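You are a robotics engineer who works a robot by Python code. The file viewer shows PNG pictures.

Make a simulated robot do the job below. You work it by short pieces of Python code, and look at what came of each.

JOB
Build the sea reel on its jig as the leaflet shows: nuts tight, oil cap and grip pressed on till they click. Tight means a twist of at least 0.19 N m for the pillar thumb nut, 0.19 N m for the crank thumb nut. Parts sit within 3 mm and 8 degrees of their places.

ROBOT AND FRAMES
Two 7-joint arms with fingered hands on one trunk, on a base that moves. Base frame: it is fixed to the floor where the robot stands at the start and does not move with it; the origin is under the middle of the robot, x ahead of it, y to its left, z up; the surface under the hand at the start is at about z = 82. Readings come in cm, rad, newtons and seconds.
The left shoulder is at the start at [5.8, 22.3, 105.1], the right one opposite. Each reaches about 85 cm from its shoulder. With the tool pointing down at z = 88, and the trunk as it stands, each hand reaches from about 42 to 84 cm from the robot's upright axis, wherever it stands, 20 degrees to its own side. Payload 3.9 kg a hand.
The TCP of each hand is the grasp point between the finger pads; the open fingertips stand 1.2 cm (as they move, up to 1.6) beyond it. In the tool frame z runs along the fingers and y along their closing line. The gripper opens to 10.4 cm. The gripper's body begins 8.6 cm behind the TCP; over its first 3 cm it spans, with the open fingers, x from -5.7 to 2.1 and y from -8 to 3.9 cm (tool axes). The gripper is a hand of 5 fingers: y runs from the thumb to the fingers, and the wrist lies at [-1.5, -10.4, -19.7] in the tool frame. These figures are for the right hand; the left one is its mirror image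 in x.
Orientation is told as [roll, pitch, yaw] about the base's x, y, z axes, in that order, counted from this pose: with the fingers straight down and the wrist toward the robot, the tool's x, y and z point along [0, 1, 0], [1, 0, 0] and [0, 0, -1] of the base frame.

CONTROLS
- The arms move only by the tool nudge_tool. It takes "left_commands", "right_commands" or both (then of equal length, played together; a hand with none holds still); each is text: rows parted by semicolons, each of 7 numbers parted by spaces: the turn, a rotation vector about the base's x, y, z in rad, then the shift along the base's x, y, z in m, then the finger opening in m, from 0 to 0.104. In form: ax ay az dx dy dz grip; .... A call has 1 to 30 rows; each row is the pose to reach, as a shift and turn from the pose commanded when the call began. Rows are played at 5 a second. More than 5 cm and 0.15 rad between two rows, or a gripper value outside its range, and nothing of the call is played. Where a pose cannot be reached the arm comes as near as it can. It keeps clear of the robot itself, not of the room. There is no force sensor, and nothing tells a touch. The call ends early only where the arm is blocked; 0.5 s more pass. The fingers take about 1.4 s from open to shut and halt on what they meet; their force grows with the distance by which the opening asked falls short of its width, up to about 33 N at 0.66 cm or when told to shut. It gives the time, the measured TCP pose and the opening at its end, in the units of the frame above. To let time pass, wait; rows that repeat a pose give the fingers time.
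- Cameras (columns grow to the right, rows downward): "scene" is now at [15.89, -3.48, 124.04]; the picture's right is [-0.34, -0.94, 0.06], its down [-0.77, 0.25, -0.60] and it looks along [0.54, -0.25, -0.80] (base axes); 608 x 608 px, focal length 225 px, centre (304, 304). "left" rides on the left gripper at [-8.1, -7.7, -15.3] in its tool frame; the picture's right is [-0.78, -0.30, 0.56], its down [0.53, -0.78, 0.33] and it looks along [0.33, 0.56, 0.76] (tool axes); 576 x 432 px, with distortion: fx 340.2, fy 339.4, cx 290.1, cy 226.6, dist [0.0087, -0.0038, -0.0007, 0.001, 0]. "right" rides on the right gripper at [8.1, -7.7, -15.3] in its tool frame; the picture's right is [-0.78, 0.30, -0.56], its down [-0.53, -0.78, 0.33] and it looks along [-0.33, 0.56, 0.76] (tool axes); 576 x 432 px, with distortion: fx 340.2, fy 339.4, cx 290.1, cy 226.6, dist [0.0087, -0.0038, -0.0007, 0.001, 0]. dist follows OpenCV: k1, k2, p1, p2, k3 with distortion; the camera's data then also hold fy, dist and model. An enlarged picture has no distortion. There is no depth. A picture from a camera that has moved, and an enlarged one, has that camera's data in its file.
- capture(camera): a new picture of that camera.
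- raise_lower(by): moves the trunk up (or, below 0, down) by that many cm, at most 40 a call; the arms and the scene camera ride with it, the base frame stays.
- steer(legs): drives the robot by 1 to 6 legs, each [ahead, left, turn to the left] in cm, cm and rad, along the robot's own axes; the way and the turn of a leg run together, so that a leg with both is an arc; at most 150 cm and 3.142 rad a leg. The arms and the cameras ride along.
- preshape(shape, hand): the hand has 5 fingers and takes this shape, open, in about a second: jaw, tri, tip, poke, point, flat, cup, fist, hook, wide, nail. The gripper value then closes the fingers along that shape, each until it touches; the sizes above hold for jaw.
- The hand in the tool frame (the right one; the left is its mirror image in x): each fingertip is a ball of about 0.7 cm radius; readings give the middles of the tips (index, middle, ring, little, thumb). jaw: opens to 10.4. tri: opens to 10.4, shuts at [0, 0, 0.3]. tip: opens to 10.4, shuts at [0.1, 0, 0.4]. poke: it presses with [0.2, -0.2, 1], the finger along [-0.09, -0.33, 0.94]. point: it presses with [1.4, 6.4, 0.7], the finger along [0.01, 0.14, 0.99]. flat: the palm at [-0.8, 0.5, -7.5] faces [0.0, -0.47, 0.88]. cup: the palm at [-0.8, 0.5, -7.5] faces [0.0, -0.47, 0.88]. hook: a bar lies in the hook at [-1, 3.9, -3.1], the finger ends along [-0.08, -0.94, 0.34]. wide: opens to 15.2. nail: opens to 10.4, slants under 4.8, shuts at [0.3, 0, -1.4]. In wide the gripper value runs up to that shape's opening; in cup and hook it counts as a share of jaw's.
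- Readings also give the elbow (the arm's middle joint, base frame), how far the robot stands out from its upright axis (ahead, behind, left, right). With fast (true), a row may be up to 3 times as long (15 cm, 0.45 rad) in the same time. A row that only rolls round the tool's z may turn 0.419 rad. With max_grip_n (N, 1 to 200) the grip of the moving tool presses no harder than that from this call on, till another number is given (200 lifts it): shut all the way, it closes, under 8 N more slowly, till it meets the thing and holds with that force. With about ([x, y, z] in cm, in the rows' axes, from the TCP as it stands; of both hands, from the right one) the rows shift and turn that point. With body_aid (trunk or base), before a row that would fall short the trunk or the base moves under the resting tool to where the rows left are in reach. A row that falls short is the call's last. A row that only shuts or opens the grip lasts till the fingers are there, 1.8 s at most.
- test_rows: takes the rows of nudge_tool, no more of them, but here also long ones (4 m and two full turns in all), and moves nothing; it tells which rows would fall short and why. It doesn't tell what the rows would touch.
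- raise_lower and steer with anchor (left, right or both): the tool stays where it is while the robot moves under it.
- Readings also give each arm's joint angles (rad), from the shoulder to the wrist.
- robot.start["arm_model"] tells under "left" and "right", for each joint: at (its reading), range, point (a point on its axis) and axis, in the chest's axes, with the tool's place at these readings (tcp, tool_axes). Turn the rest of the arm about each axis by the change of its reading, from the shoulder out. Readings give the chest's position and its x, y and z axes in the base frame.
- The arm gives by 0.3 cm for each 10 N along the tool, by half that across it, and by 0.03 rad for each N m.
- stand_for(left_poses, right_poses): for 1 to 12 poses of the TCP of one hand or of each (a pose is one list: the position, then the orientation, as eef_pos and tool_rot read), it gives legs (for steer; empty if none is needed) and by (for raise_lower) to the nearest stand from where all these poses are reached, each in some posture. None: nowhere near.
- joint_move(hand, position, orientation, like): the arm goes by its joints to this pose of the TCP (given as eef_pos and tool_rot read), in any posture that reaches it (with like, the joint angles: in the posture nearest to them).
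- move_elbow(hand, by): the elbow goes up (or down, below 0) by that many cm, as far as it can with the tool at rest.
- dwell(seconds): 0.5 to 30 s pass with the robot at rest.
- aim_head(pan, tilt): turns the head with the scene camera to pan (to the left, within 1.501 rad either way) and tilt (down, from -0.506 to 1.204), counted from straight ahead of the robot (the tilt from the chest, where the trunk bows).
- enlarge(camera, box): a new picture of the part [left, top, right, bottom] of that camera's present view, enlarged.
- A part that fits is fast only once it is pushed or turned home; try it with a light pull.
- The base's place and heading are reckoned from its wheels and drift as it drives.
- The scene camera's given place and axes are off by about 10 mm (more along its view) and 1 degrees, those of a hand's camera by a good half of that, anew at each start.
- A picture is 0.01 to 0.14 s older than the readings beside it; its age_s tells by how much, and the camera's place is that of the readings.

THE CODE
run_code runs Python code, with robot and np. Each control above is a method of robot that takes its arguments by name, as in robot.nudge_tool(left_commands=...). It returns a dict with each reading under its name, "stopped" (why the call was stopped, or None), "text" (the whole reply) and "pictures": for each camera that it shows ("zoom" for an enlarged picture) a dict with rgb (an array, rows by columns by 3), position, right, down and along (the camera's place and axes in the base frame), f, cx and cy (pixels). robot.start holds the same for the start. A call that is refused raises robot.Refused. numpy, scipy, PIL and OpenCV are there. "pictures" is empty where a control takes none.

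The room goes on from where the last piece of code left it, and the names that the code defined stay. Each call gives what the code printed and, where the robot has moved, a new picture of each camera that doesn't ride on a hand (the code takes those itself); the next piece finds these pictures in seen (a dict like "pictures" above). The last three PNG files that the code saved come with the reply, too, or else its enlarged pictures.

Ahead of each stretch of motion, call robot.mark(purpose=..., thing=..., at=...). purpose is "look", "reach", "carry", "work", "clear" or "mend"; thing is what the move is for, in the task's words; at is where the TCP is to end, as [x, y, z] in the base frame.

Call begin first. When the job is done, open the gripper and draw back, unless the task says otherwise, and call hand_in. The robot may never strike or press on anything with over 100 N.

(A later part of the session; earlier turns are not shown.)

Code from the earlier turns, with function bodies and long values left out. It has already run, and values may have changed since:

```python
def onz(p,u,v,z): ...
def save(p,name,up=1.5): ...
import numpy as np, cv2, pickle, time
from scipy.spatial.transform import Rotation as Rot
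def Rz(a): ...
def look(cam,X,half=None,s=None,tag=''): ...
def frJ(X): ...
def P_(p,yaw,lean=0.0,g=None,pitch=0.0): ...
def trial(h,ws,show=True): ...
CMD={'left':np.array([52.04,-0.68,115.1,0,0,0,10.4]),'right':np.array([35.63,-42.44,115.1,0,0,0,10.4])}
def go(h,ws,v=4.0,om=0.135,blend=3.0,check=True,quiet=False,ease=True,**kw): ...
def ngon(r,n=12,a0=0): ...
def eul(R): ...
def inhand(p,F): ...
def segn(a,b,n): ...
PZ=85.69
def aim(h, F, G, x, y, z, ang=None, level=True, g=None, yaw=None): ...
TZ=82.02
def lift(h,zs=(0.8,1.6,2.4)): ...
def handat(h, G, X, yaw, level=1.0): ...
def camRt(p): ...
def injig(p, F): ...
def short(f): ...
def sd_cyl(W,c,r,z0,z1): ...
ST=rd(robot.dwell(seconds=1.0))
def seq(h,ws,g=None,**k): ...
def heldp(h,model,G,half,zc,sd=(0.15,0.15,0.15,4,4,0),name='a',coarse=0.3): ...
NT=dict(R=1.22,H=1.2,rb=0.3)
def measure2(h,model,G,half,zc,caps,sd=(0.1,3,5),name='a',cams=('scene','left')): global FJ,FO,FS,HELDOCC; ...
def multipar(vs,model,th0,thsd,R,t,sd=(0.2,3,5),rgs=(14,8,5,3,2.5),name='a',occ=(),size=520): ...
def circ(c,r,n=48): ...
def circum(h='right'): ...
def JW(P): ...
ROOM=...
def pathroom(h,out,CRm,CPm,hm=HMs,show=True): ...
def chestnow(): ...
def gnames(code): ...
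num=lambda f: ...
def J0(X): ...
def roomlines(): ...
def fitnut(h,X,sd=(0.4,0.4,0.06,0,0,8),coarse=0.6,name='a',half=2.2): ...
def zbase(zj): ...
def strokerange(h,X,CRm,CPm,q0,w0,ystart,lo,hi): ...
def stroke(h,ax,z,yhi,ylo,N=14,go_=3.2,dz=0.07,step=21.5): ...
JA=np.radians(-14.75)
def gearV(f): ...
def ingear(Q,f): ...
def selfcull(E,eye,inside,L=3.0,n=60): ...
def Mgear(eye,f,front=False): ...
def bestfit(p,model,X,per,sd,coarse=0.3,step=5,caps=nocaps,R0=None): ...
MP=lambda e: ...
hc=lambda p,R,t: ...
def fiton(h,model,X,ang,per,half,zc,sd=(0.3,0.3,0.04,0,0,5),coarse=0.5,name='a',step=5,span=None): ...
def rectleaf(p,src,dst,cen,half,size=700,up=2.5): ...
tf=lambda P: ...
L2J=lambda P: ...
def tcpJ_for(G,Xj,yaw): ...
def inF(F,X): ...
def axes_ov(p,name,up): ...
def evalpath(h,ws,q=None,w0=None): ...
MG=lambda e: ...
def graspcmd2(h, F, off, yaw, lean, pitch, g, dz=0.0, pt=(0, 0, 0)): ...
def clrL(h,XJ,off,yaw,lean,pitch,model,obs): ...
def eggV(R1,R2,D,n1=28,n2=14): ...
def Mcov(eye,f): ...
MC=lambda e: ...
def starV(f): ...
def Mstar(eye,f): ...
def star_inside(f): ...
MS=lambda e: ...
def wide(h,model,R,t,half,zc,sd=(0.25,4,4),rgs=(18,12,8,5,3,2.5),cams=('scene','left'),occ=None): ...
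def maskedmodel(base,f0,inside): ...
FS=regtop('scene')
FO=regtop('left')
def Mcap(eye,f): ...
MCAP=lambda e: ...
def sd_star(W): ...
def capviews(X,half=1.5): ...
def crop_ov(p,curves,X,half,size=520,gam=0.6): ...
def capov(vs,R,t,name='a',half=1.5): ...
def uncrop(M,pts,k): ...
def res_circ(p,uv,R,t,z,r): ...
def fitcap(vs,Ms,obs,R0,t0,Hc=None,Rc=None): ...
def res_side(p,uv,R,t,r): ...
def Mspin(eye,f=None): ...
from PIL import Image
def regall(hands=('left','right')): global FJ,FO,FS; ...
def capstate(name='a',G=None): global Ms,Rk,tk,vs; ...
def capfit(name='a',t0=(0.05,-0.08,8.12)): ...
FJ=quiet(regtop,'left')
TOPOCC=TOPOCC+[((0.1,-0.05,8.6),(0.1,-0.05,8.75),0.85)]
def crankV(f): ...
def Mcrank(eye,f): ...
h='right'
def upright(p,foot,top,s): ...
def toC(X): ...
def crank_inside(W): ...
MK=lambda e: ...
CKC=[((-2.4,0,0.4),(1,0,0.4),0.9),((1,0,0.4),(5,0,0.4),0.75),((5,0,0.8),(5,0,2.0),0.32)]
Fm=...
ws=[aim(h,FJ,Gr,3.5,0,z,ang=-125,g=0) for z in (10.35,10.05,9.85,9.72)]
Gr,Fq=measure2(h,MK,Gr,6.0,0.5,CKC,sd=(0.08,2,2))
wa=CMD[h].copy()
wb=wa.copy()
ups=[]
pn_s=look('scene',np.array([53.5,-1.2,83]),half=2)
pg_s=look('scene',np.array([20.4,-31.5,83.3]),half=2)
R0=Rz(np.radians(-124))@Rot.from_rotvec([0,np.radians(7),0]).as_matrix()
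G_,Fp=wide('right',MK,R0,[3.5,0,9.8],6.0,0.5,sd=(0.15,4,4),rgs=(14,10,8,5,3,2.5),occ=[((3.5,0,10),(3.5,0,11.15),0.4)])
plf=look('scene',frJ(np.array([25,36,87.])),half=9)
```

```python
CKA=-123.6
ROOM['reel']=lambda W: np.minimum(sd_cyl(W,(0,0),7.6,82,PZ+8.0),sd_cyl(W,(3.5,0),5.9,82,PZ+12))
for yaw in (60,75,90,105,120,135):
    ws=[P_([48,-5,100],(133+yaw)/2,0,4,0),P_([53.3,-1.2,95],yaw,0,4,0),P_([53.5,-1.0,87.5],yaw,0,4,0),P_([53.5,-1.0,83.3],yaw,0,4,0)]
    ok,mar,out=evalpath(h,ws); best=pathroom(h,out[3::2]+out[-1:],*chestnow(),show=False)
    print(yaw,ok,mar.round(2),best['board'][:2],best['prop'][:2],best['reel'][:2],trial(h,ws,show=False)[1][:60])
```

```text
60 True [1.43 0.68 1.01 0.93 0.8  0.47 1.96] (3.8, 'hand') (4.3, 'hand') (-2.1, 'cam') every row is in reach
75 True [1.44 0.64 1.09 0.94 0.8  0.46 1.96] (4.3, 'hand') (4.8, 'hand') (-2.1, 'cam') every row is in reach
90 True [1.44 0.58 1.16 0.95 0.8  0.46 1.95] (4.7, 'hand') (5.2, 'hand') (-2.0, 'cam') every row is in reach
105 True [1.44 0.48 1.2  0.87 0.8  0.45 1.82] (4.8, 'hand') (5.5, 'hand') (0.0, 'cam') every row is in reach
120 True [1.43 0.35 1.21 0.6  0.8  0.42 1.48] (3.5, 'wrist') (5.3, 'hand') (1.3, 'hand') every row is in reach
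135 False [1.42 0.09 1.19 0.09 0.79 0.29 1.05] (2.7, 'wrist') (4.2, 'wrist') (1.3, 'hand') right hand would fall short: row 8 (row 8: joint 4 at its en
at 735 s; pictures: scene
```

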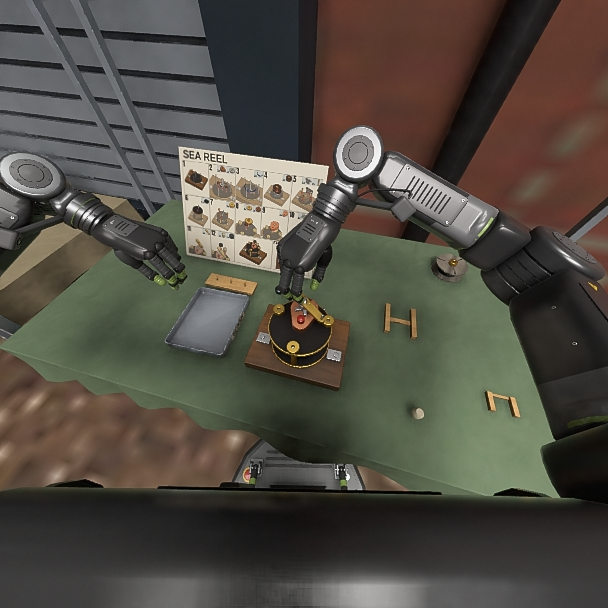

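```python
def sd_seg(W,a,b,r):
    a=np.array(a,float); b=np.array(b,float); t=np.clip((W-a)@(b-a)/((b-a)@(b-a)),0,1); return np.linalg.norm(W-a-t[:,None]*(b-a),axis=1)-r
ROOM['reel']=lambda W: np.minimum.reduce([sd_cyl(W,(0,0),7.6,82,PZ+8.0),sd_cyl(W,(3.5,0),3.0,82,PZ+9.7),sd_cyl(W,(3.5,0),1.3,82,PZ+12.4),sd_seg(W,(4.9,2.0,PZ+10.4),(0.6,-4.1,PZ+10.2),1.1),sd_cyl(W,(0.63,-4.1),1.0,PZ+10,PZ+13.3)])
yaw=110
ws=[P_([48,-5,100.5],120,0,4,0),P_([53.3,-1.2,95],yaw,0,4,0),P_([53.5,-1.0,87.0],yaw,0,4,0)]
ok,mar,out=evalpath(h,ws+[P_([53.5,-1.0,83.3],yaw,0,4,0)]); best=pathroom(h,out[3::2]+out[-1:],*chestnow(),show=False)
print(ok,mar.round(2),best['board'],best['reel'])
robot.mark(purpose='reach',thing='crank nut',at=[53.5,-1.0,87.0])
go(h,ws,v=3.0,blend=4)
pn_r=look('right',np.array([53.5,-1.2,82.8]),half=2.2); save(pn_r,'a',1.5)
pn_l=look('left',np.array([53.5,-1.2,82.8]),half=2.2); save(pn_l,'b',1.5)
pn_s=look('scene',np.array([53.5,-1.2,82.8]),half=2.2); save(pn_s,'c',1.2)
```

```text
True [1.43 0.44 1.2  0.79 0.8  0.45 1.71] (4.6, 'wrist', [16.0, 11.0, 83.0]) (3.2, 'hand', [8.0, 3.0, 100.0])
right t 737.2 at [ 53.55  -1.31  86.85 110.41  -0.11  -0.17   3.95] err [ 0.05 -0.31 -0.15  0.41 -0.11 -0.17] q [ 1.37  0.06 -1.33  0.88  1.84 -1.33 -1.24] elbow [ 35. -30. 107.]
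   tips [[0.88, 2.66, 0.43], [-0.92, 2.77, 0.41], [-2.5, -0.72, -5.52], [-3.57, -0.83, -6.2], [0.01, -2.81, 0.33]] chest [-0.05, -7.05, 115.35]
at 737 s; pictures: scene, a.png, b.png, c.png
```

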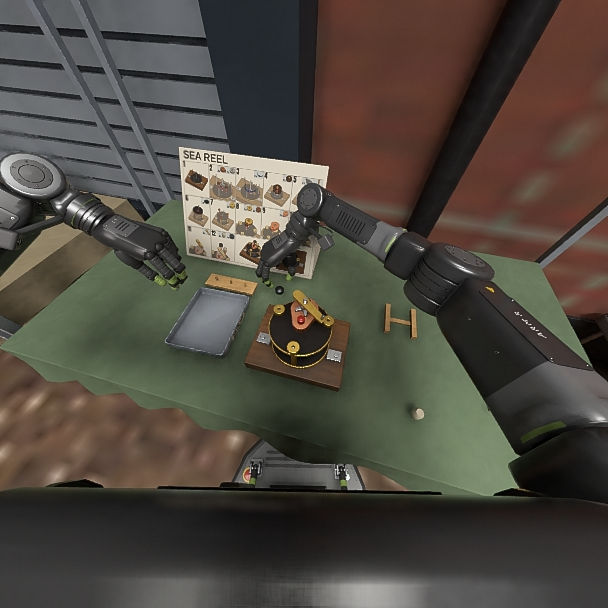

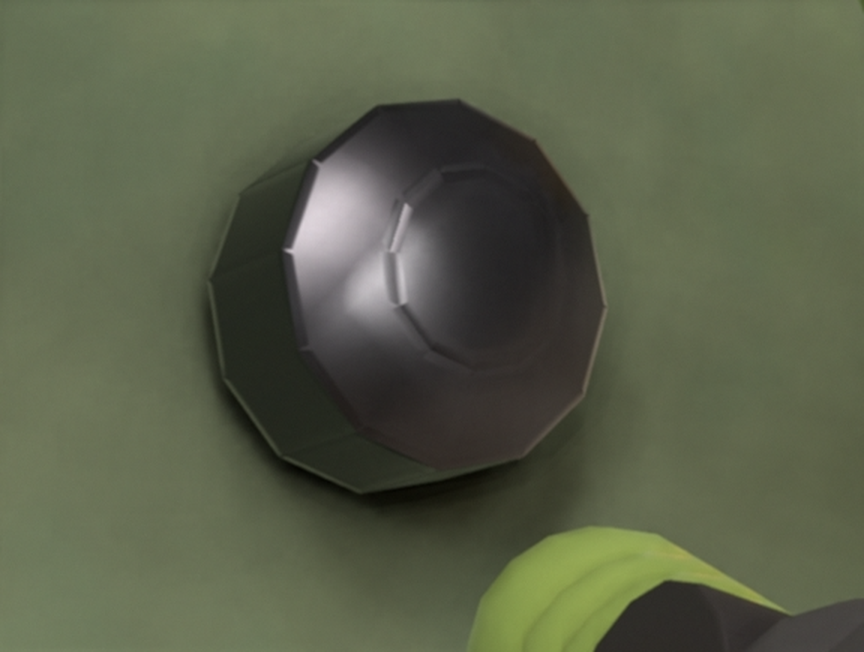

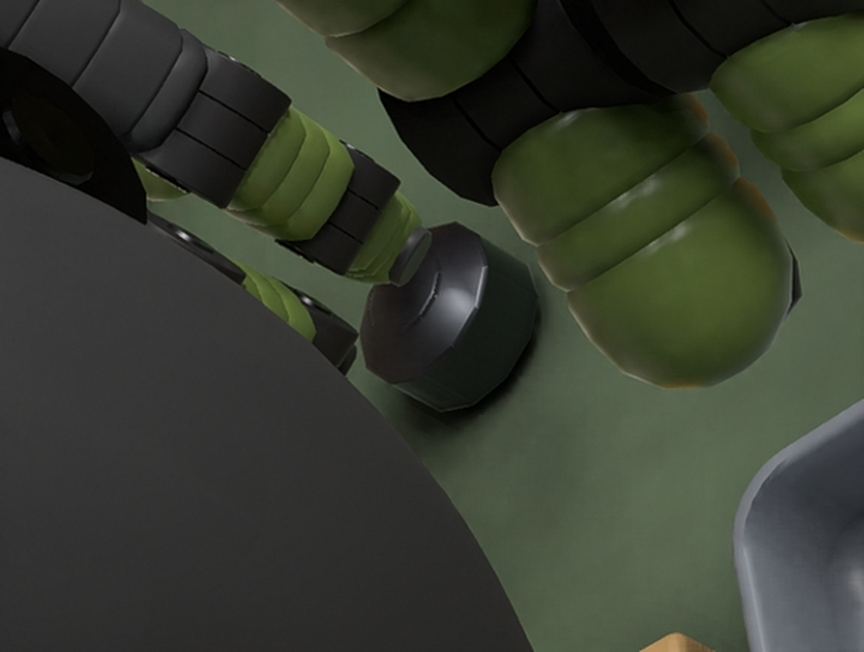

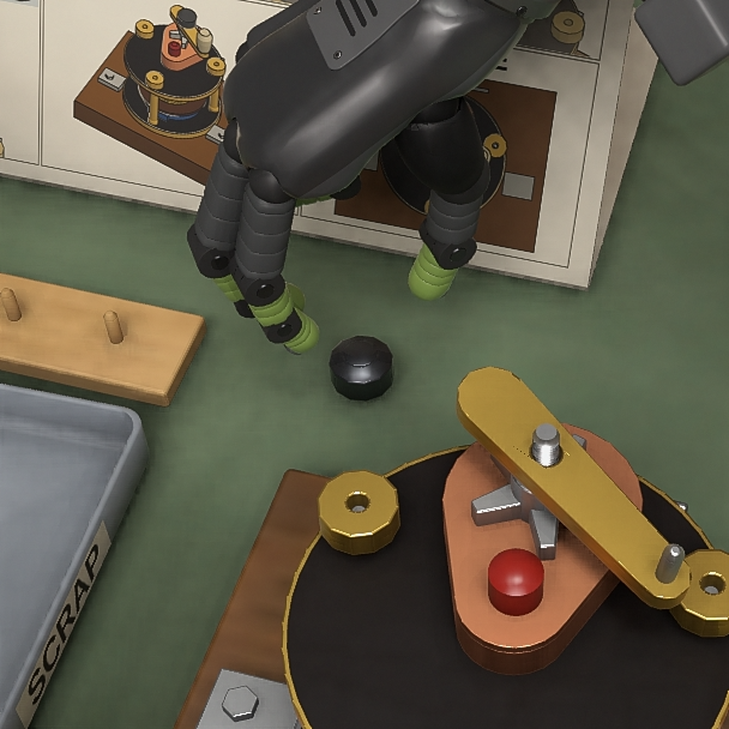

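```python
def Mbn(eye,f):
    V=ngon(f['R'],12); E=[]
    for i in range(12):
        a,b=V[i],V[(i+1)%12]; e=b-a; vis=np.array([e[1],-e[0]])@(eye[:2]-a)>0
        E.append(segn([*a,f['H']],[*b,f['H']],5))
        if vis: E.append(segn([*a,0],[*b,0],5))
    vis=[np.array([(V[(i+1)%12]-V[i])[1],-(V[(i+1)%12]-V[i])[0]])@(eye[:2]-V[i])>0 for i in range(12)]
    for i in range(12):
        if vis[i]!=vis[i-1]: E.append(segn([*V[i],0.1],[*V[i],f['H']-0.1],5))
    return E
BN=dict(R=1.3,H=1.1)
tp=np.array([(378,105),(460,99),(535,140),(588,215),(606,305),(585,396),(525,456),(440,469),(362,430),(303,350),(285,250),(315,160)])/1.5
Wt=np.array([onz(pn_r,u,v,TZ+1.1) for u,v in tp]); c=Wt.mean(0); an=np.degrees(np.arctan2(*(Wt-c)[:,[1,0]].T))
a0=np.degrees(np.angle(np.exp(1j*np.radians(an*12)).mean()))/12; print(c,np.linalg.norm(Wt-c,axis=1).mean(),a0)
Fm=multipar([pn_r],Mbn,BN,dict(R=0.08,H=0.2),Rz(np.radians(a0)),np.r_[c[:2],TZ],sd=(0.04,0.3,3),rgs=(14,8,5,3,2.5),name='a',size=600)
Wt2=np.array([(440,169),(405,200),(385,252),(393,305),(430,352),(477,370)])/1.5
for z in (1.3,1.45,1.6): print(z,np.linalg.norm(np.array([onz(pn_r,u,v,TZ+z) for u,v in Wt2])[:,:2]-Fm['t'][:2],axis=1).round(2))
```

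```text
[53.293 -1.026 83.12 ] 1.3072183704318523 10.311771463969963
Traceback (most recent call last):
  File "code430", line 15, in <module>
    Fm=multipar([pn_r],Mbn,BN,dict(R=0.08,H=0.2),Rz(np.radians(a0)),np.r_[c[:2],TZ],sd=(0.04,0.3,3),rgs=(14,8,5,3,2.5),name='a',size=600)
  File "code213", line 12, in multipar
    Rr,tt=pose(x); tc=camRt(p)[1]; eye=(tc-tt)@Rr; P,T=pts(x,eye); Wp=P@Rr.T+tt
                                                       ~~~^^^^^^^
  File "code213", line 8, in pts
    def pts(x,eye): E=model(eye,par(x)); return np.concatenate([e[0] for e in E]),np.concatenate([e[1] for e in E])
                      ~~~~~^^^^^^^^^^^^
  File "code430", line 4, in Mbn
    a,b=V[i],V[(i+1)%12]; e=b-a; vis=np.array([e[1],-e[0]])@(eye[:2]-a)>0
                            ~^~
TypeError: unsupported operand type(s) for -: 'tuple' and 'tuple'
at 737 s; pictures: none, as the robot has not moved
```

```python
def Mbn(eye,f):
    V=np.array(ngon(f['R'],12)); E=[]
    vis=[np.array([(V[(i+1)%12]-V[i])[1],-(V[(i+1)%12]-V[i])[0]])@(eye[:2]-V[i])>0 for i in range(12)]
    for i in range(12):
        a,b=V[i],V[(i+1)%12]
        E.append(segn([*a,f['H']],[*b,f['H']],5))
        if vis[i]: E.append(segn([*a,0],[*b,0],5))
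        if vis[i]!=vis[i-1]: E.append(segn([*V[i],0.1],[*V[i],f['H']-0.1],5))
    return E
Fm=multipar([pn_r],Mbn,BN,dict(R=0.08,H=0.2),Rz(np.radians(a0)),np.r_[c[:2],TZ],sd=(0.04,0.3,3),rgs=(14,8,5,3,2.5),name='a',size=600)
Wt2=np.array([(440,169),(405,200),(385,252),(393,305),(430,352),(477,370)])/1.5
for z in (1.3,1.45,1.6): print(z,np.linalg.norm(np.array([onz(pn_r,u,v,TZ+z) for u,v in Wt2])[:,:2]-Fm['t'][:2],axis=1).round(2))
```

```text
t [53.29 -1.07 82.  ] rpy [-0.   0.2  9.6] q [('right', 0.42, 95)] sd [0.01 0.02 0.03 0.27 0.25 0.82]
{'R': 1.296, 'H': 1.184}
1.3 [0.77 0.68 0.63 0.6  0.59 0.64]
1.45 [0.76 0.71 0.7  0.69 0.66 0.66]
1.6 [0.75 0.76 0.79 0.79 0.74 0.69]
at 737 s; pictures: a.png
```

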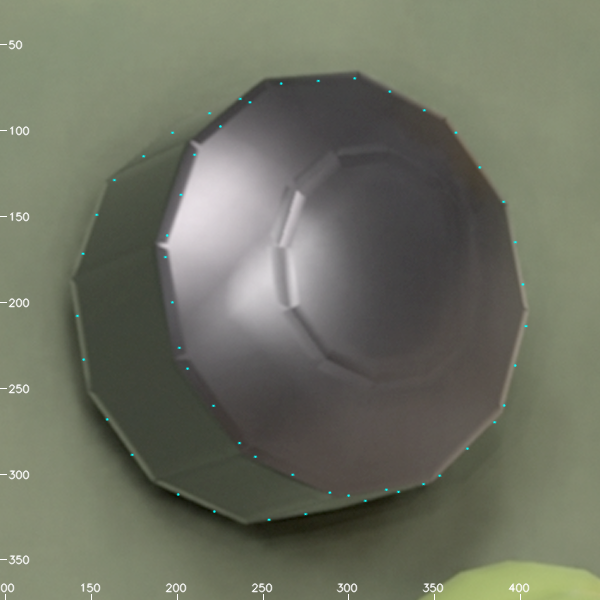

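```python
BN.update(R=1.31,H=1.17); MBN=lambda e: Mbn(e,BN)
Fn=fiton(h,MBN,np.r_[53.29,-1.06,TZ],10,30,2.2,0.6,sd=(0.1,0.1,0.03,0,0,3),coarse=0.2,span=3)
w2=graspcmd2(h,Fn,(0,0.0,1.25),110,0,-1.3,3.5); print(w2.round(2))
robot.mark(purpose='reach',thing='crank nut',at=[float(v) for v in w2[:3]])
w0=CMD[h].copy(); w4=w2.copy(); w4[6]=0
seq(h,[w0+(w2-w0)*s for s in (0.3,0.6,0.85,1.0)])
Fn2=fiton(h,MBN,Fn['t'],10,30,2.2,0.6,sd=(0.1,0.1,0.03,0,0,3),coarse=0.2,span=3)
print([ST['right_fingertips'][i] for i in (0,1,4)])
```

```text
t [53.27 -1.08 82.02] rpy [ 0.   0.  10.8] q (0.62, 94, 100) sd [0.01 0.02 0.03 0.   0.   1.2 ]
part [53.27 -1.08 82.02] [ 0.   0.  10.8] (0.62, 94, 100) in tool [0.18 0.38 4.83]
[ 53.21  -0.73  83.42 110.     0.    -1.3    3.5 ]
right t 738.4 at [ 53.32  -1.07  83.49 110.47  -0.46  -1.15   3.55] err [ 0.11 -0.34  0.07  0.47 -0.46  0.15] q [ 1.32  0.06 -1.36  0.85  1.86 -1.27 -1.3 ] elbow [ 35. -30. 106.]
t [53.38 -1.07 82.01] rpy [ 0.   0.  10.9] q (0.56, 99, 100) sd [0.01 0.02 0.03 0.   0.   1.21]
part [53.38 -1.07 82.01] [ 0.   0.  10.9] (0.56, 99, 100) in tool [-0.1   0.    1.44]
[[0.92, 2.44, 0.44], [-0.85, 2.46, 0.49], [-0.07, -2.69, 0.32]]
at 738 s; pictures: scene, a.png
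```

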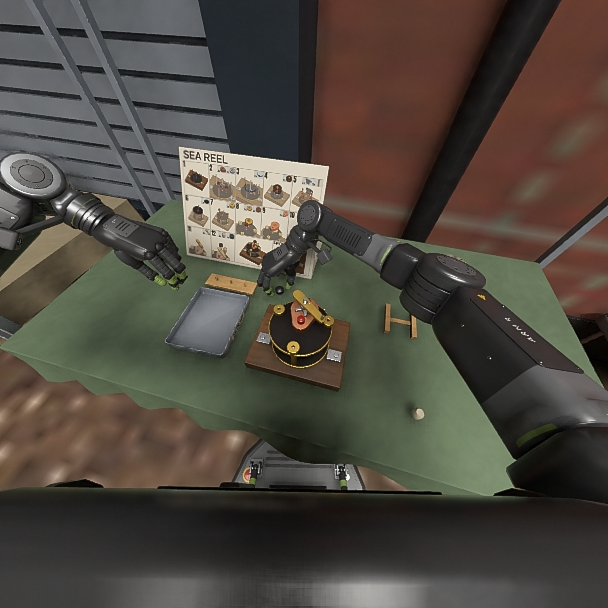

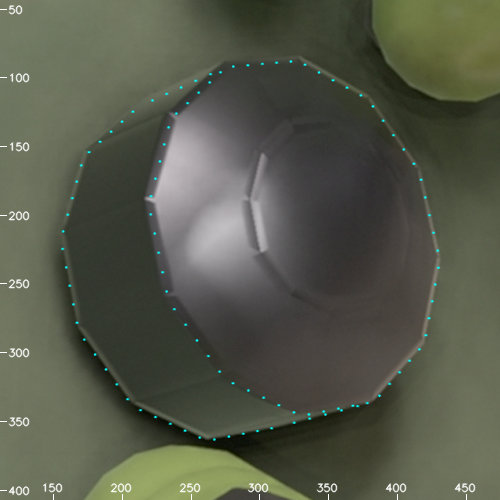

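```python
w3=graspcmd2(h,Fn2,(0,-0.03,1.24),110,0,-1.5,3.1); print((w3-CMD[h]).round(2))
w4=w3.copy(); w4[6]=0
seq(h,[w3,w3]+[w4]*4,max_grip_n=14)
print(ST['right_finger_gap'],ST['right_fingertips'])
assert 2.0<ST['right_finger_gap']<2.6 and ST['right_fingertips'][2][2]<-6.1
Gb=inhand(Fn2['views'][0],Fn2); Gb=(Gb[0],np.array([0,-0.03,1.25]))
robot.mark(purpose='carry',thing='crank nut',at=[float(CMD[h][0]),float(CMD[h][1]),float(CMD[h][2]+2)])
lift(h,(0.6,1.3,2.0))
Gb=heldp(h,MBN,Gb,2.2,0.6,sd=(0.12,0.12,0.08,3,3,5))
```

```text
[ 0.09  0.07 -0.2   0.    0.   -0.2  -0.4 ]
right t 741.1 at [ 53.37  -0.93  83.3  110.52  -0.11  -1.49   1.82] err [ 0.07 -0.27  0.08  0.52 -0.11  0.01] q [ 1.32  0.05 -1.36  0.82  1.86 -1.28 -1.31] elbow [ 35. -29. 106.]
1.82 [[0.96, 1.23, 0.4], [-0.9, 1.12, 0.43], [-2.49, -0.63, -6.27], [-3.52, -0.7, -6.89], [-0.07, -2.2, 0.27]]
Traceback (most recent call last):
  File "code433", line 5, in <module>
    assert 2.0<ST['right_finger_gap']<2.6 and ST['right_fingertips'][2][2]<-6.1
           ^^^^^^^^^^^^^^^^^^^^^^^^^^^^^^^^^^^^^^^^^^^^^^^^^^^^^^^^^^^^^^^^^^^^
AssertionError
at 741 s; pictures: scene
```

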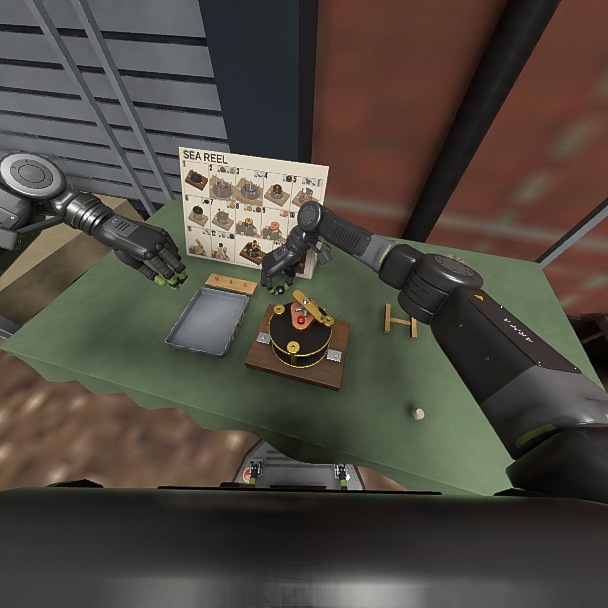

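```python
print(circum(h))
Gb=inhand(Fn2['views'][0],Fn2); Gb=(Gb[0],np.array([0.02,-0.37,1.25]))
robot.mark(purpose='carry',thing='crank nut',at=[float(CMD[h][0]),float(CMD[h][1]),float(CMD[h][2]+2)])
lift(h,(0.6,1.3,2.0))
Gb=heldp(h,MBN,Gb,2.2,0.6,sd=(0.12,0.12,0.08,3,3,5))
print(ST['right_finger_gap'],[ST['right_fingertips'][i] for i in (0,1,4)])
wj=handat(h,Gb,frJ(np.array([3.5,0,PZ+12.1])),170); wj[6]=0
for y in (185,170,-50,-65,-80):
    w=wj.copy(); w[3]=y; w[2]-=1.3
    ws=[P_([53,-1.3,95],112,0,0,-1),P_([47,-5,100.5],135,0,0,-1),wj,w]
    ok,mar,out=evalpath(h,ws); best=pathroom(h,out[::2],*chestnow(),show=False)
    print(y,ok,mar.round(2),best['board'][:2],trial(h,ws,show=False)[1][:110])
```

```text
(array([ 0.122, -0.388]), np.float64(1.822052304497472), np.float64(0.3666666666666667))
right t 742.3 at [ 53.23  -1.13  85.17 110.52  -0.11  -1.49   1.79] err [-0.07 -0.47 -0.05  0.52 -0.11  0.01] q [ 1.34  0.06 -1.34  0.86  1.86 -1.3  -1.28] elbow [ 35. -30. 107.]
   tips [[0.96, 1.23, 0.4], [-0.9, 1.12, 0.43], [-2.49, -0.51, -6.57], [-3.74, -0.63, -7.11], [-0.07, -2.2, 0.27]] chest [-0.03, -7.04, 115.34]
t [53.39 -1.29 83.88] rpy [-0.3  0.6 12. ] q (0.38, 48, 48) sd [0.02 0.04 0.05 0.96 0.78 1.7 ]
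in hand [-0.02 -0.23  1.21] turned [ 0.6  0.3 -1.1]
1.79 [[0.96, 1.23, 0.4], [-0.9, 1.12, 0.43], [-0.07, -2.2, 0.27]]
185 True [1.42 0.47 1.17 0.84 0.75 0.03 1.11] (6.1, 'wrist') every row is in reach
170 True [1.43 0.47 1.23 0.84 0.78 0.1  1.35] (6.1, 'wrist') every row is in reach
-50 True [1.1  0.47 0.85 0.24 0.78 0.03 0.38] (6.1, 'wrist') every row is in reach
-65 True [1.06 0.41 0.8  0.24 0.78 0.03 0.19] (6.1, 'wrist') every row is in reach
-80 True [0.98 0.36 0.7  0.24 0.78 0.03 0.03] (6.1, 'wrist') every row is in reach
at 742 s; pictures: scene, a.png
```

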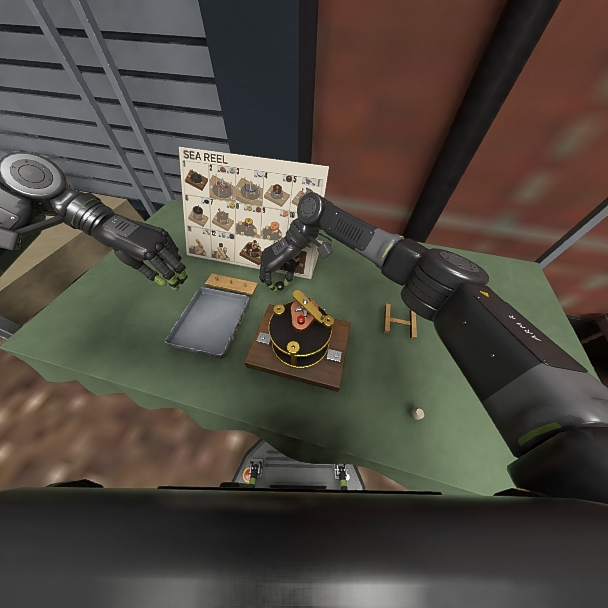

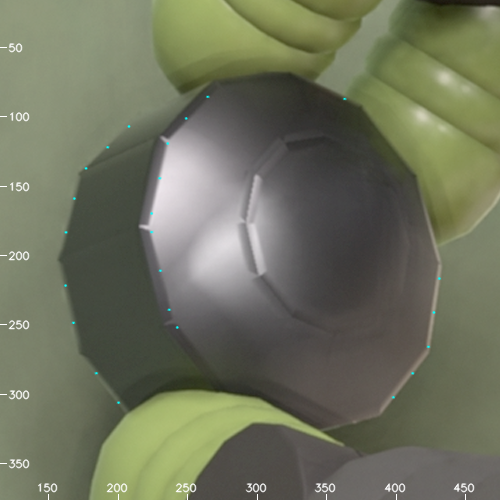

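```python
wj=handat(h,Gb,frJ(np.array([3.5,0,PZ+12.1])),172); wj[6]=0; wj[:2]+=[-0.08,0.28]; print(wj.round(2))
ws=[P_([53,-1.3,95],112,0,0,-1),P_([47,-5,100.7],138,0,0,-1),wj+[0.5,0,1.2,-6,0,0,0],wj]
robot.mark(purpose='carry',thing='crank nut',at=[float(v) for v in wj[:3]])
go(h,ws,v=3.0,blend=3)
Rc_=Fp['R']; CKJ=[(Rc_@np.array(a)+Fp['t'],Rc_@np.array(b)+Fp['t'],r) for a,b,r in CKC]
TOPOCC0=list(TOPOCC); TOPOCC=TOPOCC0+CKJ
BNC=[((0.5*np.cos(a),0.5*np.sin(a),0.7),(-0.5*np.cos(a),-0.5*np.sin(a),0.7),0.85) for a in (0,1.05,2.1)]
Gb,Fq=measure2(h,MBN,Gb,2.4,0.6,BNC,sd=(0.12,3,5))
print(Fq['t'].round(2),eul(Fq['R']).round(1))
```

```text
[ 38.88  -7.94  99.01 172.02  -0.81  -1.66   0.  ]
right t 745.2 at [ 38.71  -8.28  99.01 172.57  -1.03  -1.89   1.7 ] err [-0.17 -0.34  0.    0.55 -0.22 -0.23] q [ 1.61  0.22 -1.44  1.39  2.21 -1.84 -1.73] elbow [ 35. -35. 115.]
   tips [[0.91, 1.28, 0.41], [-0.9, 1.12, 0.43], [-2.52, -0.36, -6.58], [-3.74, -0.63, -7.11], [0.08, -2.1, 0.36]] chest [-0.05, -7.0, 115.16]
t [35.58 -7.47 85.77] rpy [ -0.1  -0.4 -13.9] q (0.42, 465, 466) sd [0.01 0.01 0.02 0.07 0.1  0.11]
t [35.9  -7.3  85.62] rpy [ -0.3  -0.6 -14.7] q (0.5, 588, 592) sd [0.02 0.01 0.05 0.1  0.1  0.11]
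t [35.71 -7.59 85.59] rpy [ -0.2  -0.3 -15. ] q (0.3, 605, 608) sd [0.01 0.03 0.02 0.05 0.06 0.09]
hand only: part in jig [ 3.6  -0.   11.92] [ 0.6 -0.3 87.9]
t [ 3.59 -0.1  11.9 ] rpy [ 0.2  2.7 88.2] q [('right', 0.48, 48), ('left', 0.87, 24)] sd [0.02 0.01 0.01 0.38 0.68 1.25]
   in hand [ 0.08 -0.2   1.23] shift [0.09 0.03 0.01] turned [ 0.   3.1 -0.2]
[ 3.59 -0.1  11.9 ] [ 0.2  2.7 88.2]
at 745 s; pictures: scene, a.png
```

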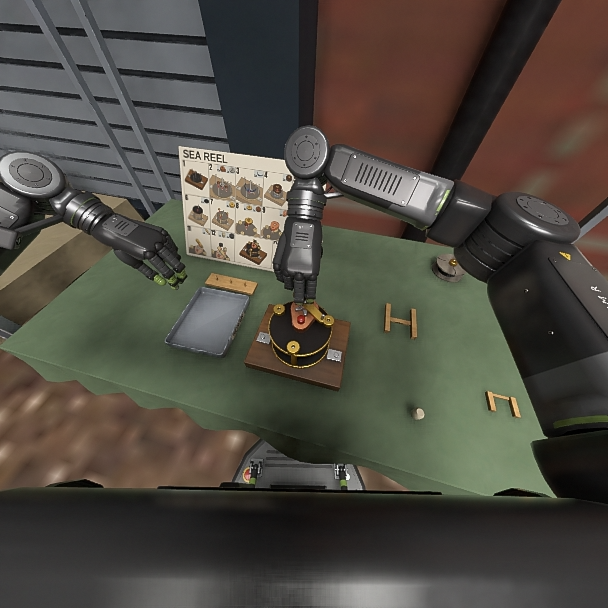

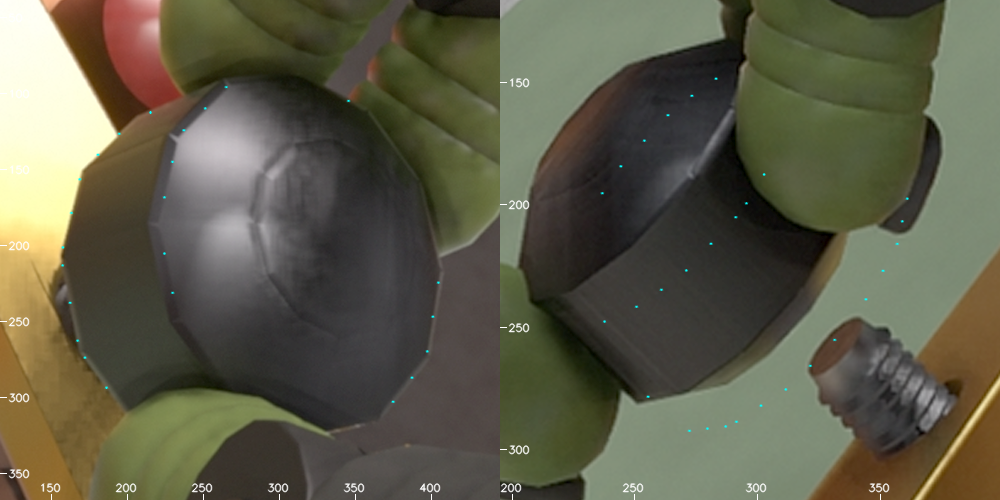

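```python
pins=[((3.5,0,10.5),(3.5,0,11.15),0.4)]
cam_r=camRt(Fq['views'][0])[1]; d_=(cam_r-Fq['t'])/np.linalg.norm(cam_r-Fq['t']); print(d_.round(2))
Rl=Rz(np.radians(88))
Gb2,Fq2=wide(h,MBN,Rl,Fq['t']+0.42*d_,2.4,0.6,sd=(0.2,3,4),rgs=(12,8,5,3,2.5),cams=('left',))
print(Gb2[1].round(2))
Fm=multipar(Fq2['views'],Mbn,BN,dict(R=0.05,H=0.08),Fq2['R'],Fq2['t'],sd=(0.15,3,4),rgs=(8,5,3,2.5),name='b',occ=TOPOCC+pins)
print(inhand(Fq2['views'][0],Fm)[1].round(2),[ST['right_fingertips'][i] for i in (0,1,4)])
```

```text
[ 0.48 -0.39  0.79]
t [ 3.86 -0.29 12.26] rpy [-2.1  3.4 88.7] q [('right', 0.8, 62), ('left', 0.73, 50)] sd [0.01 0.01 0.01 0.36 0.44 1.33]
[ 0.28 -0.44  0.86]
t [ 3.81 -0.28 12.24] rpy [-0.6  2.9 88.4] q [('right', 0.54, 64), ('left', 0.47, 54)] sd [0.01 0.01 0.01 0.33 0.48 1.13]
{'R': 1.28, 'H': 1.157}
[ 0.27 -0.39  0.88] [[0.91, 1.28, 0.41], [-0.9, 1.12, 0.43], [0.08, -2.1, 0.36]]
at 745 s; pictures: a.png, b.png
```

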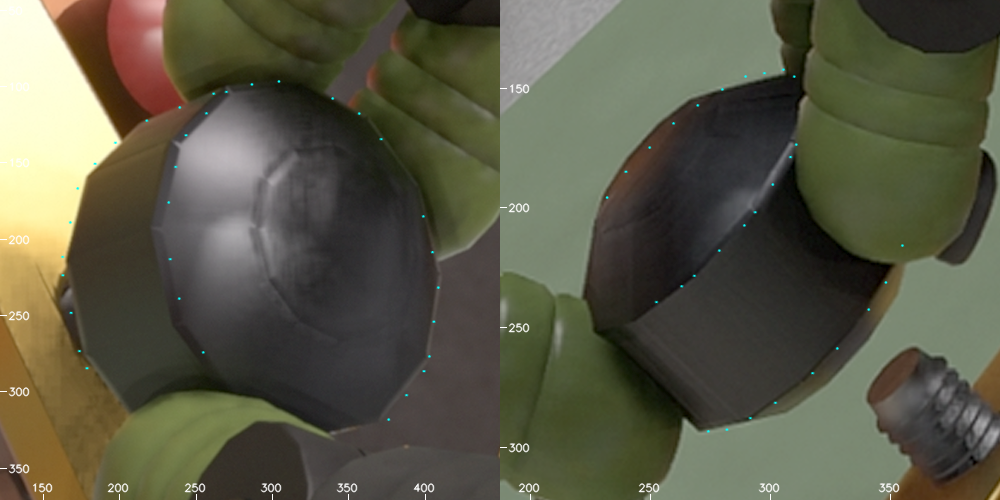

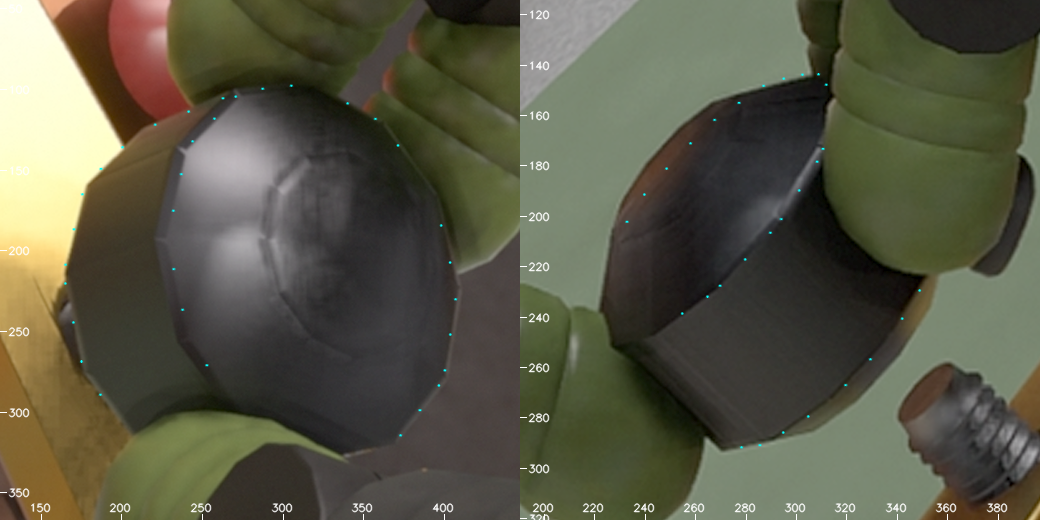

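```python
def Mbn(eye,f):
    V=np.array(ngon(f['R'],12)); E=[]; z0=f['z0']; z1=z0+f['H']
    vis=[np.array([(V[(i+1)%12]-V[i])[1],-(V[(i+1)%12]-V[i])[0]])@(eye[:2]-V[i])>0 for i in range(12)]
    steep=(eye[2]-z1)>0.7*np.hypot(*eye[:2])
    for i in range(12):
        a,b=V[i],V[(i+1)%12]
        if vis[i] or steep: E.append(segn([*a,z1],[*b,z1],5))
        if vis[i]: E.append(segn([*a,z0],[*b,z0],5))
        if vis[i]!=vis[i-1]: E.append(segn([*V[i],z0+0.1],[*V[i],z1-0.1],6))
    return E
BN.update(R=1.28,H=1.157,z0=0.16)
Gb_=inhand(Fq2['views'][0],Fm)
Rmid=Rot.from_rotvec(0.5*Rot.from_matrix(Gb_[0]@inhand(Fq2['views'][0],dict(R=Rz(np.radians(88.4)),t=Fm['t']))[0].T).as_rotvec()).as_matrix()@inhand(Fq2['views'][0],dict(R=Rz(np.radians(88.4)),t=Fm['t']))[0]
Gb=(Rmid,Gb_[1]-Rmid[:,2]*0.16+np.array([-0.04,0.03,0])); print(Gb[1].round(2))
w=aim(h,FJ,Gb,3.5,0,11.55,g=0); print(w.round(2))
robot.mark(purpose='carry',thing='crank nut',at=[float(v) for v in w[:3]])
seq(h,[(CMD[h]+w)/2,w])
Gb,Fq=measure2(h,MBN,Gb,2.4,0.7,BNC,sd=(0.08,2,4))
print(Fq['t'].round(2),eul(Fq['R']).round(1))
```

```text
[ 0.24 -0.36  1.04]
[ 38.67  -7.66  98.48 172.08  -2.28  -1.79   0.  ]
right t 746.1 at [ 38.75  -8.01  98.49 172.46  -2.52  -1.83   1.62] err [ 0.08 -0.35  0.01  0.38 -0.24 -0.04] q [ 1.6   0.22 -1.43  1.4   2.2  -1.81 -1.74] elbow [ 36. -36. 114.]
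t [35.72 -7.34 85.7 ] rpy [  0.   -0.3 -14. ] q (0.37, 467, 467) sd [0.01 0.01 0.02 0.07 0.1  0.11]
t [35.91 -7.27 85.62] rpy [ -0.3  -0.6 -14.7] q (0.5, 586, 590) sd [0.02 0.01 0.05 0.1  0.1  0.11]
t [35.73 -7.57 85.6 ] rpy [ -0.2  -0.3 -15. ] q (0.29, 605, 608) sd [0.01 0.03 0.02 0.05 0.06 0.09]
hand only: part in jig [ 3.56 -0.05 11.62] [-0.3  0.1 88.4]
t [ 3.59 -0.09 11.64] rpy [-0.6  0.2 88. ] q [('right', 0.64, 60), ('left', 0.22, 33)] sd [0.01 0.01 0.01 0.4  0.48 1.16]
   in hand [ 0.28 -0.38  1.02] shift [ 0.04 -0.02 -0.02] turned [0.3 0.1 0.4]
[ 3.59 -0.09 11.64] [-0.6  0.2 88. ]
at 746 s; pictures: scene, a.png
```

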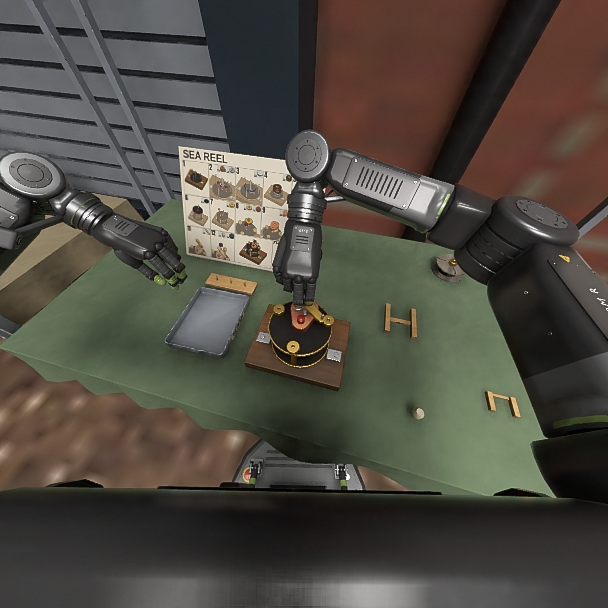

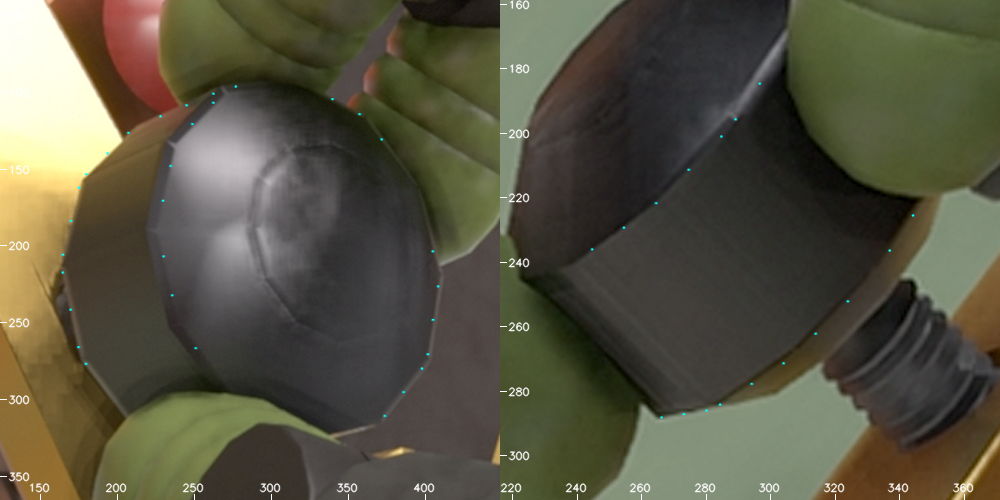

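```python
ws=[aim(h,FJ,Gb,3.5,0,z,g=0) for z in (11.55,11.4,11.2,11.0)]
robot.mark(purpose='carry',thing='crank nut',at=[float(v) for v in ws[-1][:3]])
seq(h,ws)
Gb,Fq=measure2(h,MBN,Gb,2.4,0.7,BNC,sd=(0.08,2,4))
print(Fq['t'].round(2),eul(Fq['R']).round(1),[ST['right_fingertips'][i] for i in (0,1,4)])
save(look('left',inF(FO,[3.5,0,11]),half=2.5),'b',1.5)
```

```text
right t 747.2 at [ 38.69  -7.79  98.23 172.57  -2.58  -2.52   1.72] err [ 0.06 -0.23  0.38  0.49 -0.06 -0.18] q [ 1.59  0.22 -1.43  1.4   2.2  -1.82 -1.74] elbow [ 36. -35. 114.]
t [35.73 -7.41 85.62] rpy [ -0.1  -0.4 -13.9] q (0.33, 465, 466) sd [0.01 0.01 0.02 0.07 0.1  0.11]
t [35.9  -7.28 85.63] rpy [ -0.3  -0.7 -14.7] q (0.5, 585, 589) sd [0.02 0.01 0.05 0.1  0.1  0.11]
t [35.73 -7.59 85.57] rpy [ -0.2  -0.3 -15. ] q (0.4, 604, 608) sd [0.01 0.03 0.02 0.05 0.07 0.09]
hand only: part in jig [ 3.4   0.04 11.43] [ 0.2  0.1 88. ]
t [ 3.37  0.06 11.47] rpy [ 0.5 -0.4 88.4] q [('right', 0.52, 62), ('left', 0.52, 32)] sd [0.01 0.01 0.01 0.41 0.54 1.17]
   in hand [ 0.24 -0.36  0.98] shift [-0.03  0.03 -0.04] turned [-0.3 -0.5 -0.4]
[ 3.37  0.06 11.47] [ 0.5 -0.4 88.4] [[0.91, 1.21, 0.37], [-0.79, 1.11, 0.34], [0.02, -2.18, 0.17]]
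at 747 s; pictures: scene, a.png, b.png
```

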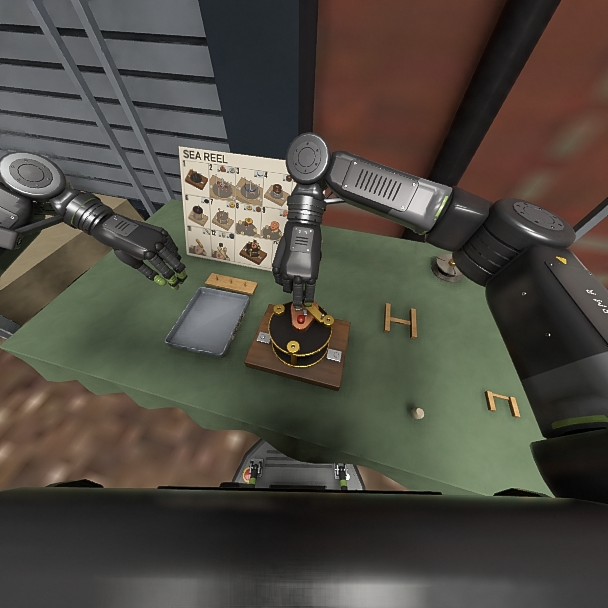

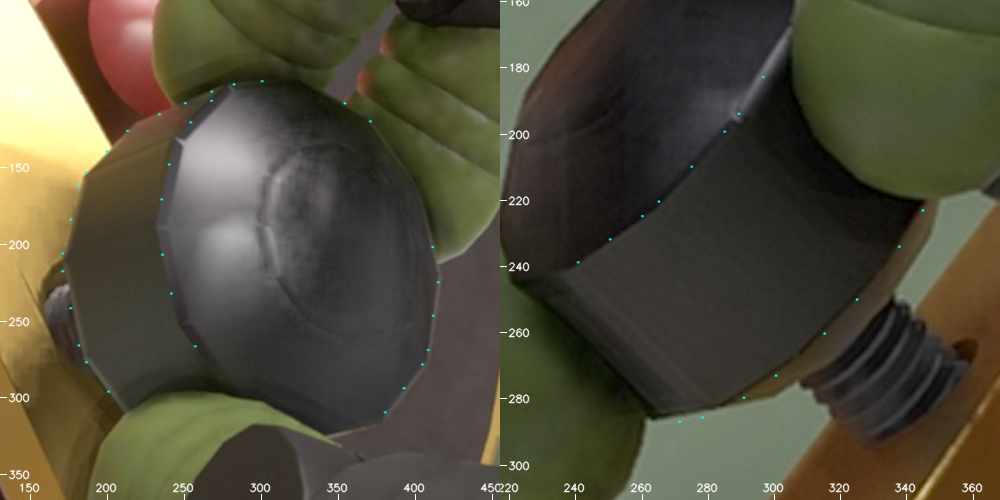

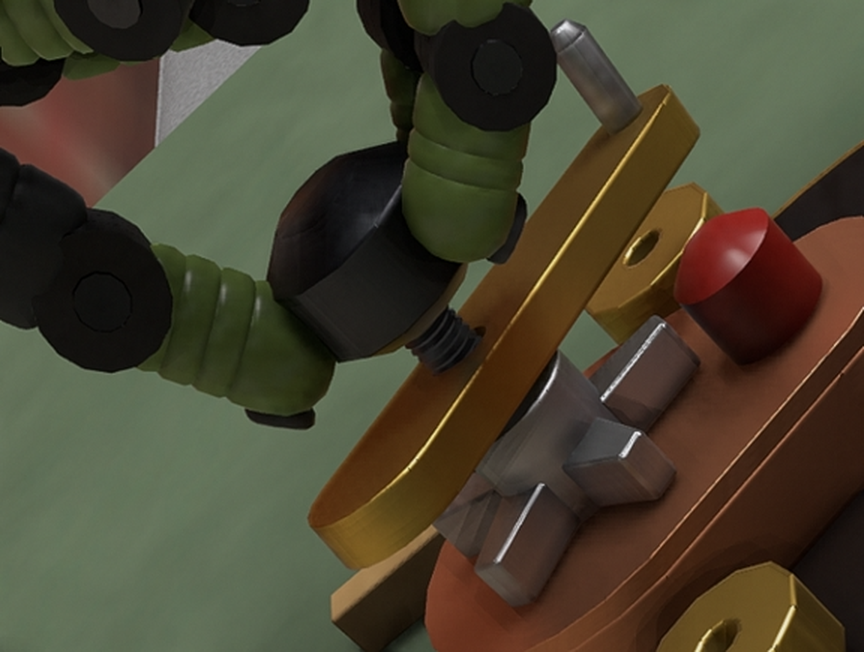

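```python
w0=CMD[h].copy(); wu=w0.copy(); wu[2]+=0.55
robot.mark(purpose='mend',thing='crank nut',at=[float(v) for v in wu[:3]])
dJ=Rz(JA)@np.array([0.08,-0.04,0]); wv_=wu.copy(); wv_[:3]+=dJ
seq(h,[(w0+wu)/2,wu,wv_])
Gb,Fq=measure2(h,MBN,Gb,2.4,0.7,BNC,sd=(0.08,2,4))
print(Fq['t'].round(2),eul(Fq['R']).round(1),[ST['right_fingertips'][i] for i in (0,1,4)])
def nutov(name='b'):
    vs_=[injig(look(c,inF(F_,[3.5,0,11.4]),half=1.8),F_) for c,F_ in (('right',FJ),('left',FO),('scene',FS))]
    V=np.array(ngon(BN['R'],12)); 
    cv=[(circ([3.5,0,z],0.385,30),(0,255,0)) for z in (10.6,11.2)]+[(np.c_[V,np.full(12,z)]@Fq['R'].T+Fq['t'],(0,255,255)) for z in (BN['z0'],BN['z0']+BN['H'])]+[(circ([0,0,0],0.42,30)@Fq['R'].T+Fq['t'],(255,255,0))]
    Image.fromarray(np.hstack([crop_ov(p,cv,np.array([3.5,0,11.7]),1.8)[0] for p in vs_])).save(name+'.png')
nutov()
```

```text
right t 748.0 at [ 38.62  -7.85  98.42 172.46  -2.46  -2.46   1.7 ] err [-0.07 -0.23  0.02  0.37  0.06 -0.12] q [ 1.59  0.22 -1.42  1.4   2.2  -1.82 -1.74] elbow [ 36. -35. 114.]
t [35.68 -7.35 85.77] rpy [ -0.2  -0.5 -13.9] q (0.45, 467, 467) sd [0.01 0.01 0.02 0.07 0.1  0.11]
t [35.9  -7.29 85.63] rpy [ -0.3  -0.6 -14.7] q (0.49, 585, 588) sd [0.02 0.01 0.05 0.1  0.1  0.11]
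t [35.71 -7.57 85.63] rpy [ -0.2  -0.3 -15. ] q (0.28, 607, 608) sd [0.01 0.03 0.02 0.05 0.06 0.09]
hand only: part in jig [ 3.49 -0.06 11.56] [ 0.6 -0.3 88.3]
t [ 3.5  -0.04 11.53] rpy [ 0.1  0.4 88.5] q [('right', 0.67, 63), ('left', 0.25, 35)] sd [0.01 0.01 0.01 0.39 0.46 1.12]
   in hand [ 0.23 -0.37  1.01] shift [-0.02 -0.01  0.03] turned [ 0.3  0.8 -0.2]
[ 3.5  -0.04 11.53] [ 0.1  0.4 88.5] [[0.91, 1.21, 0.37], [-0.87, 1.12, 0.43], [0.02, -2.18, 0.17]]
at 748 s; pictures: scene, a.png, b.png
```

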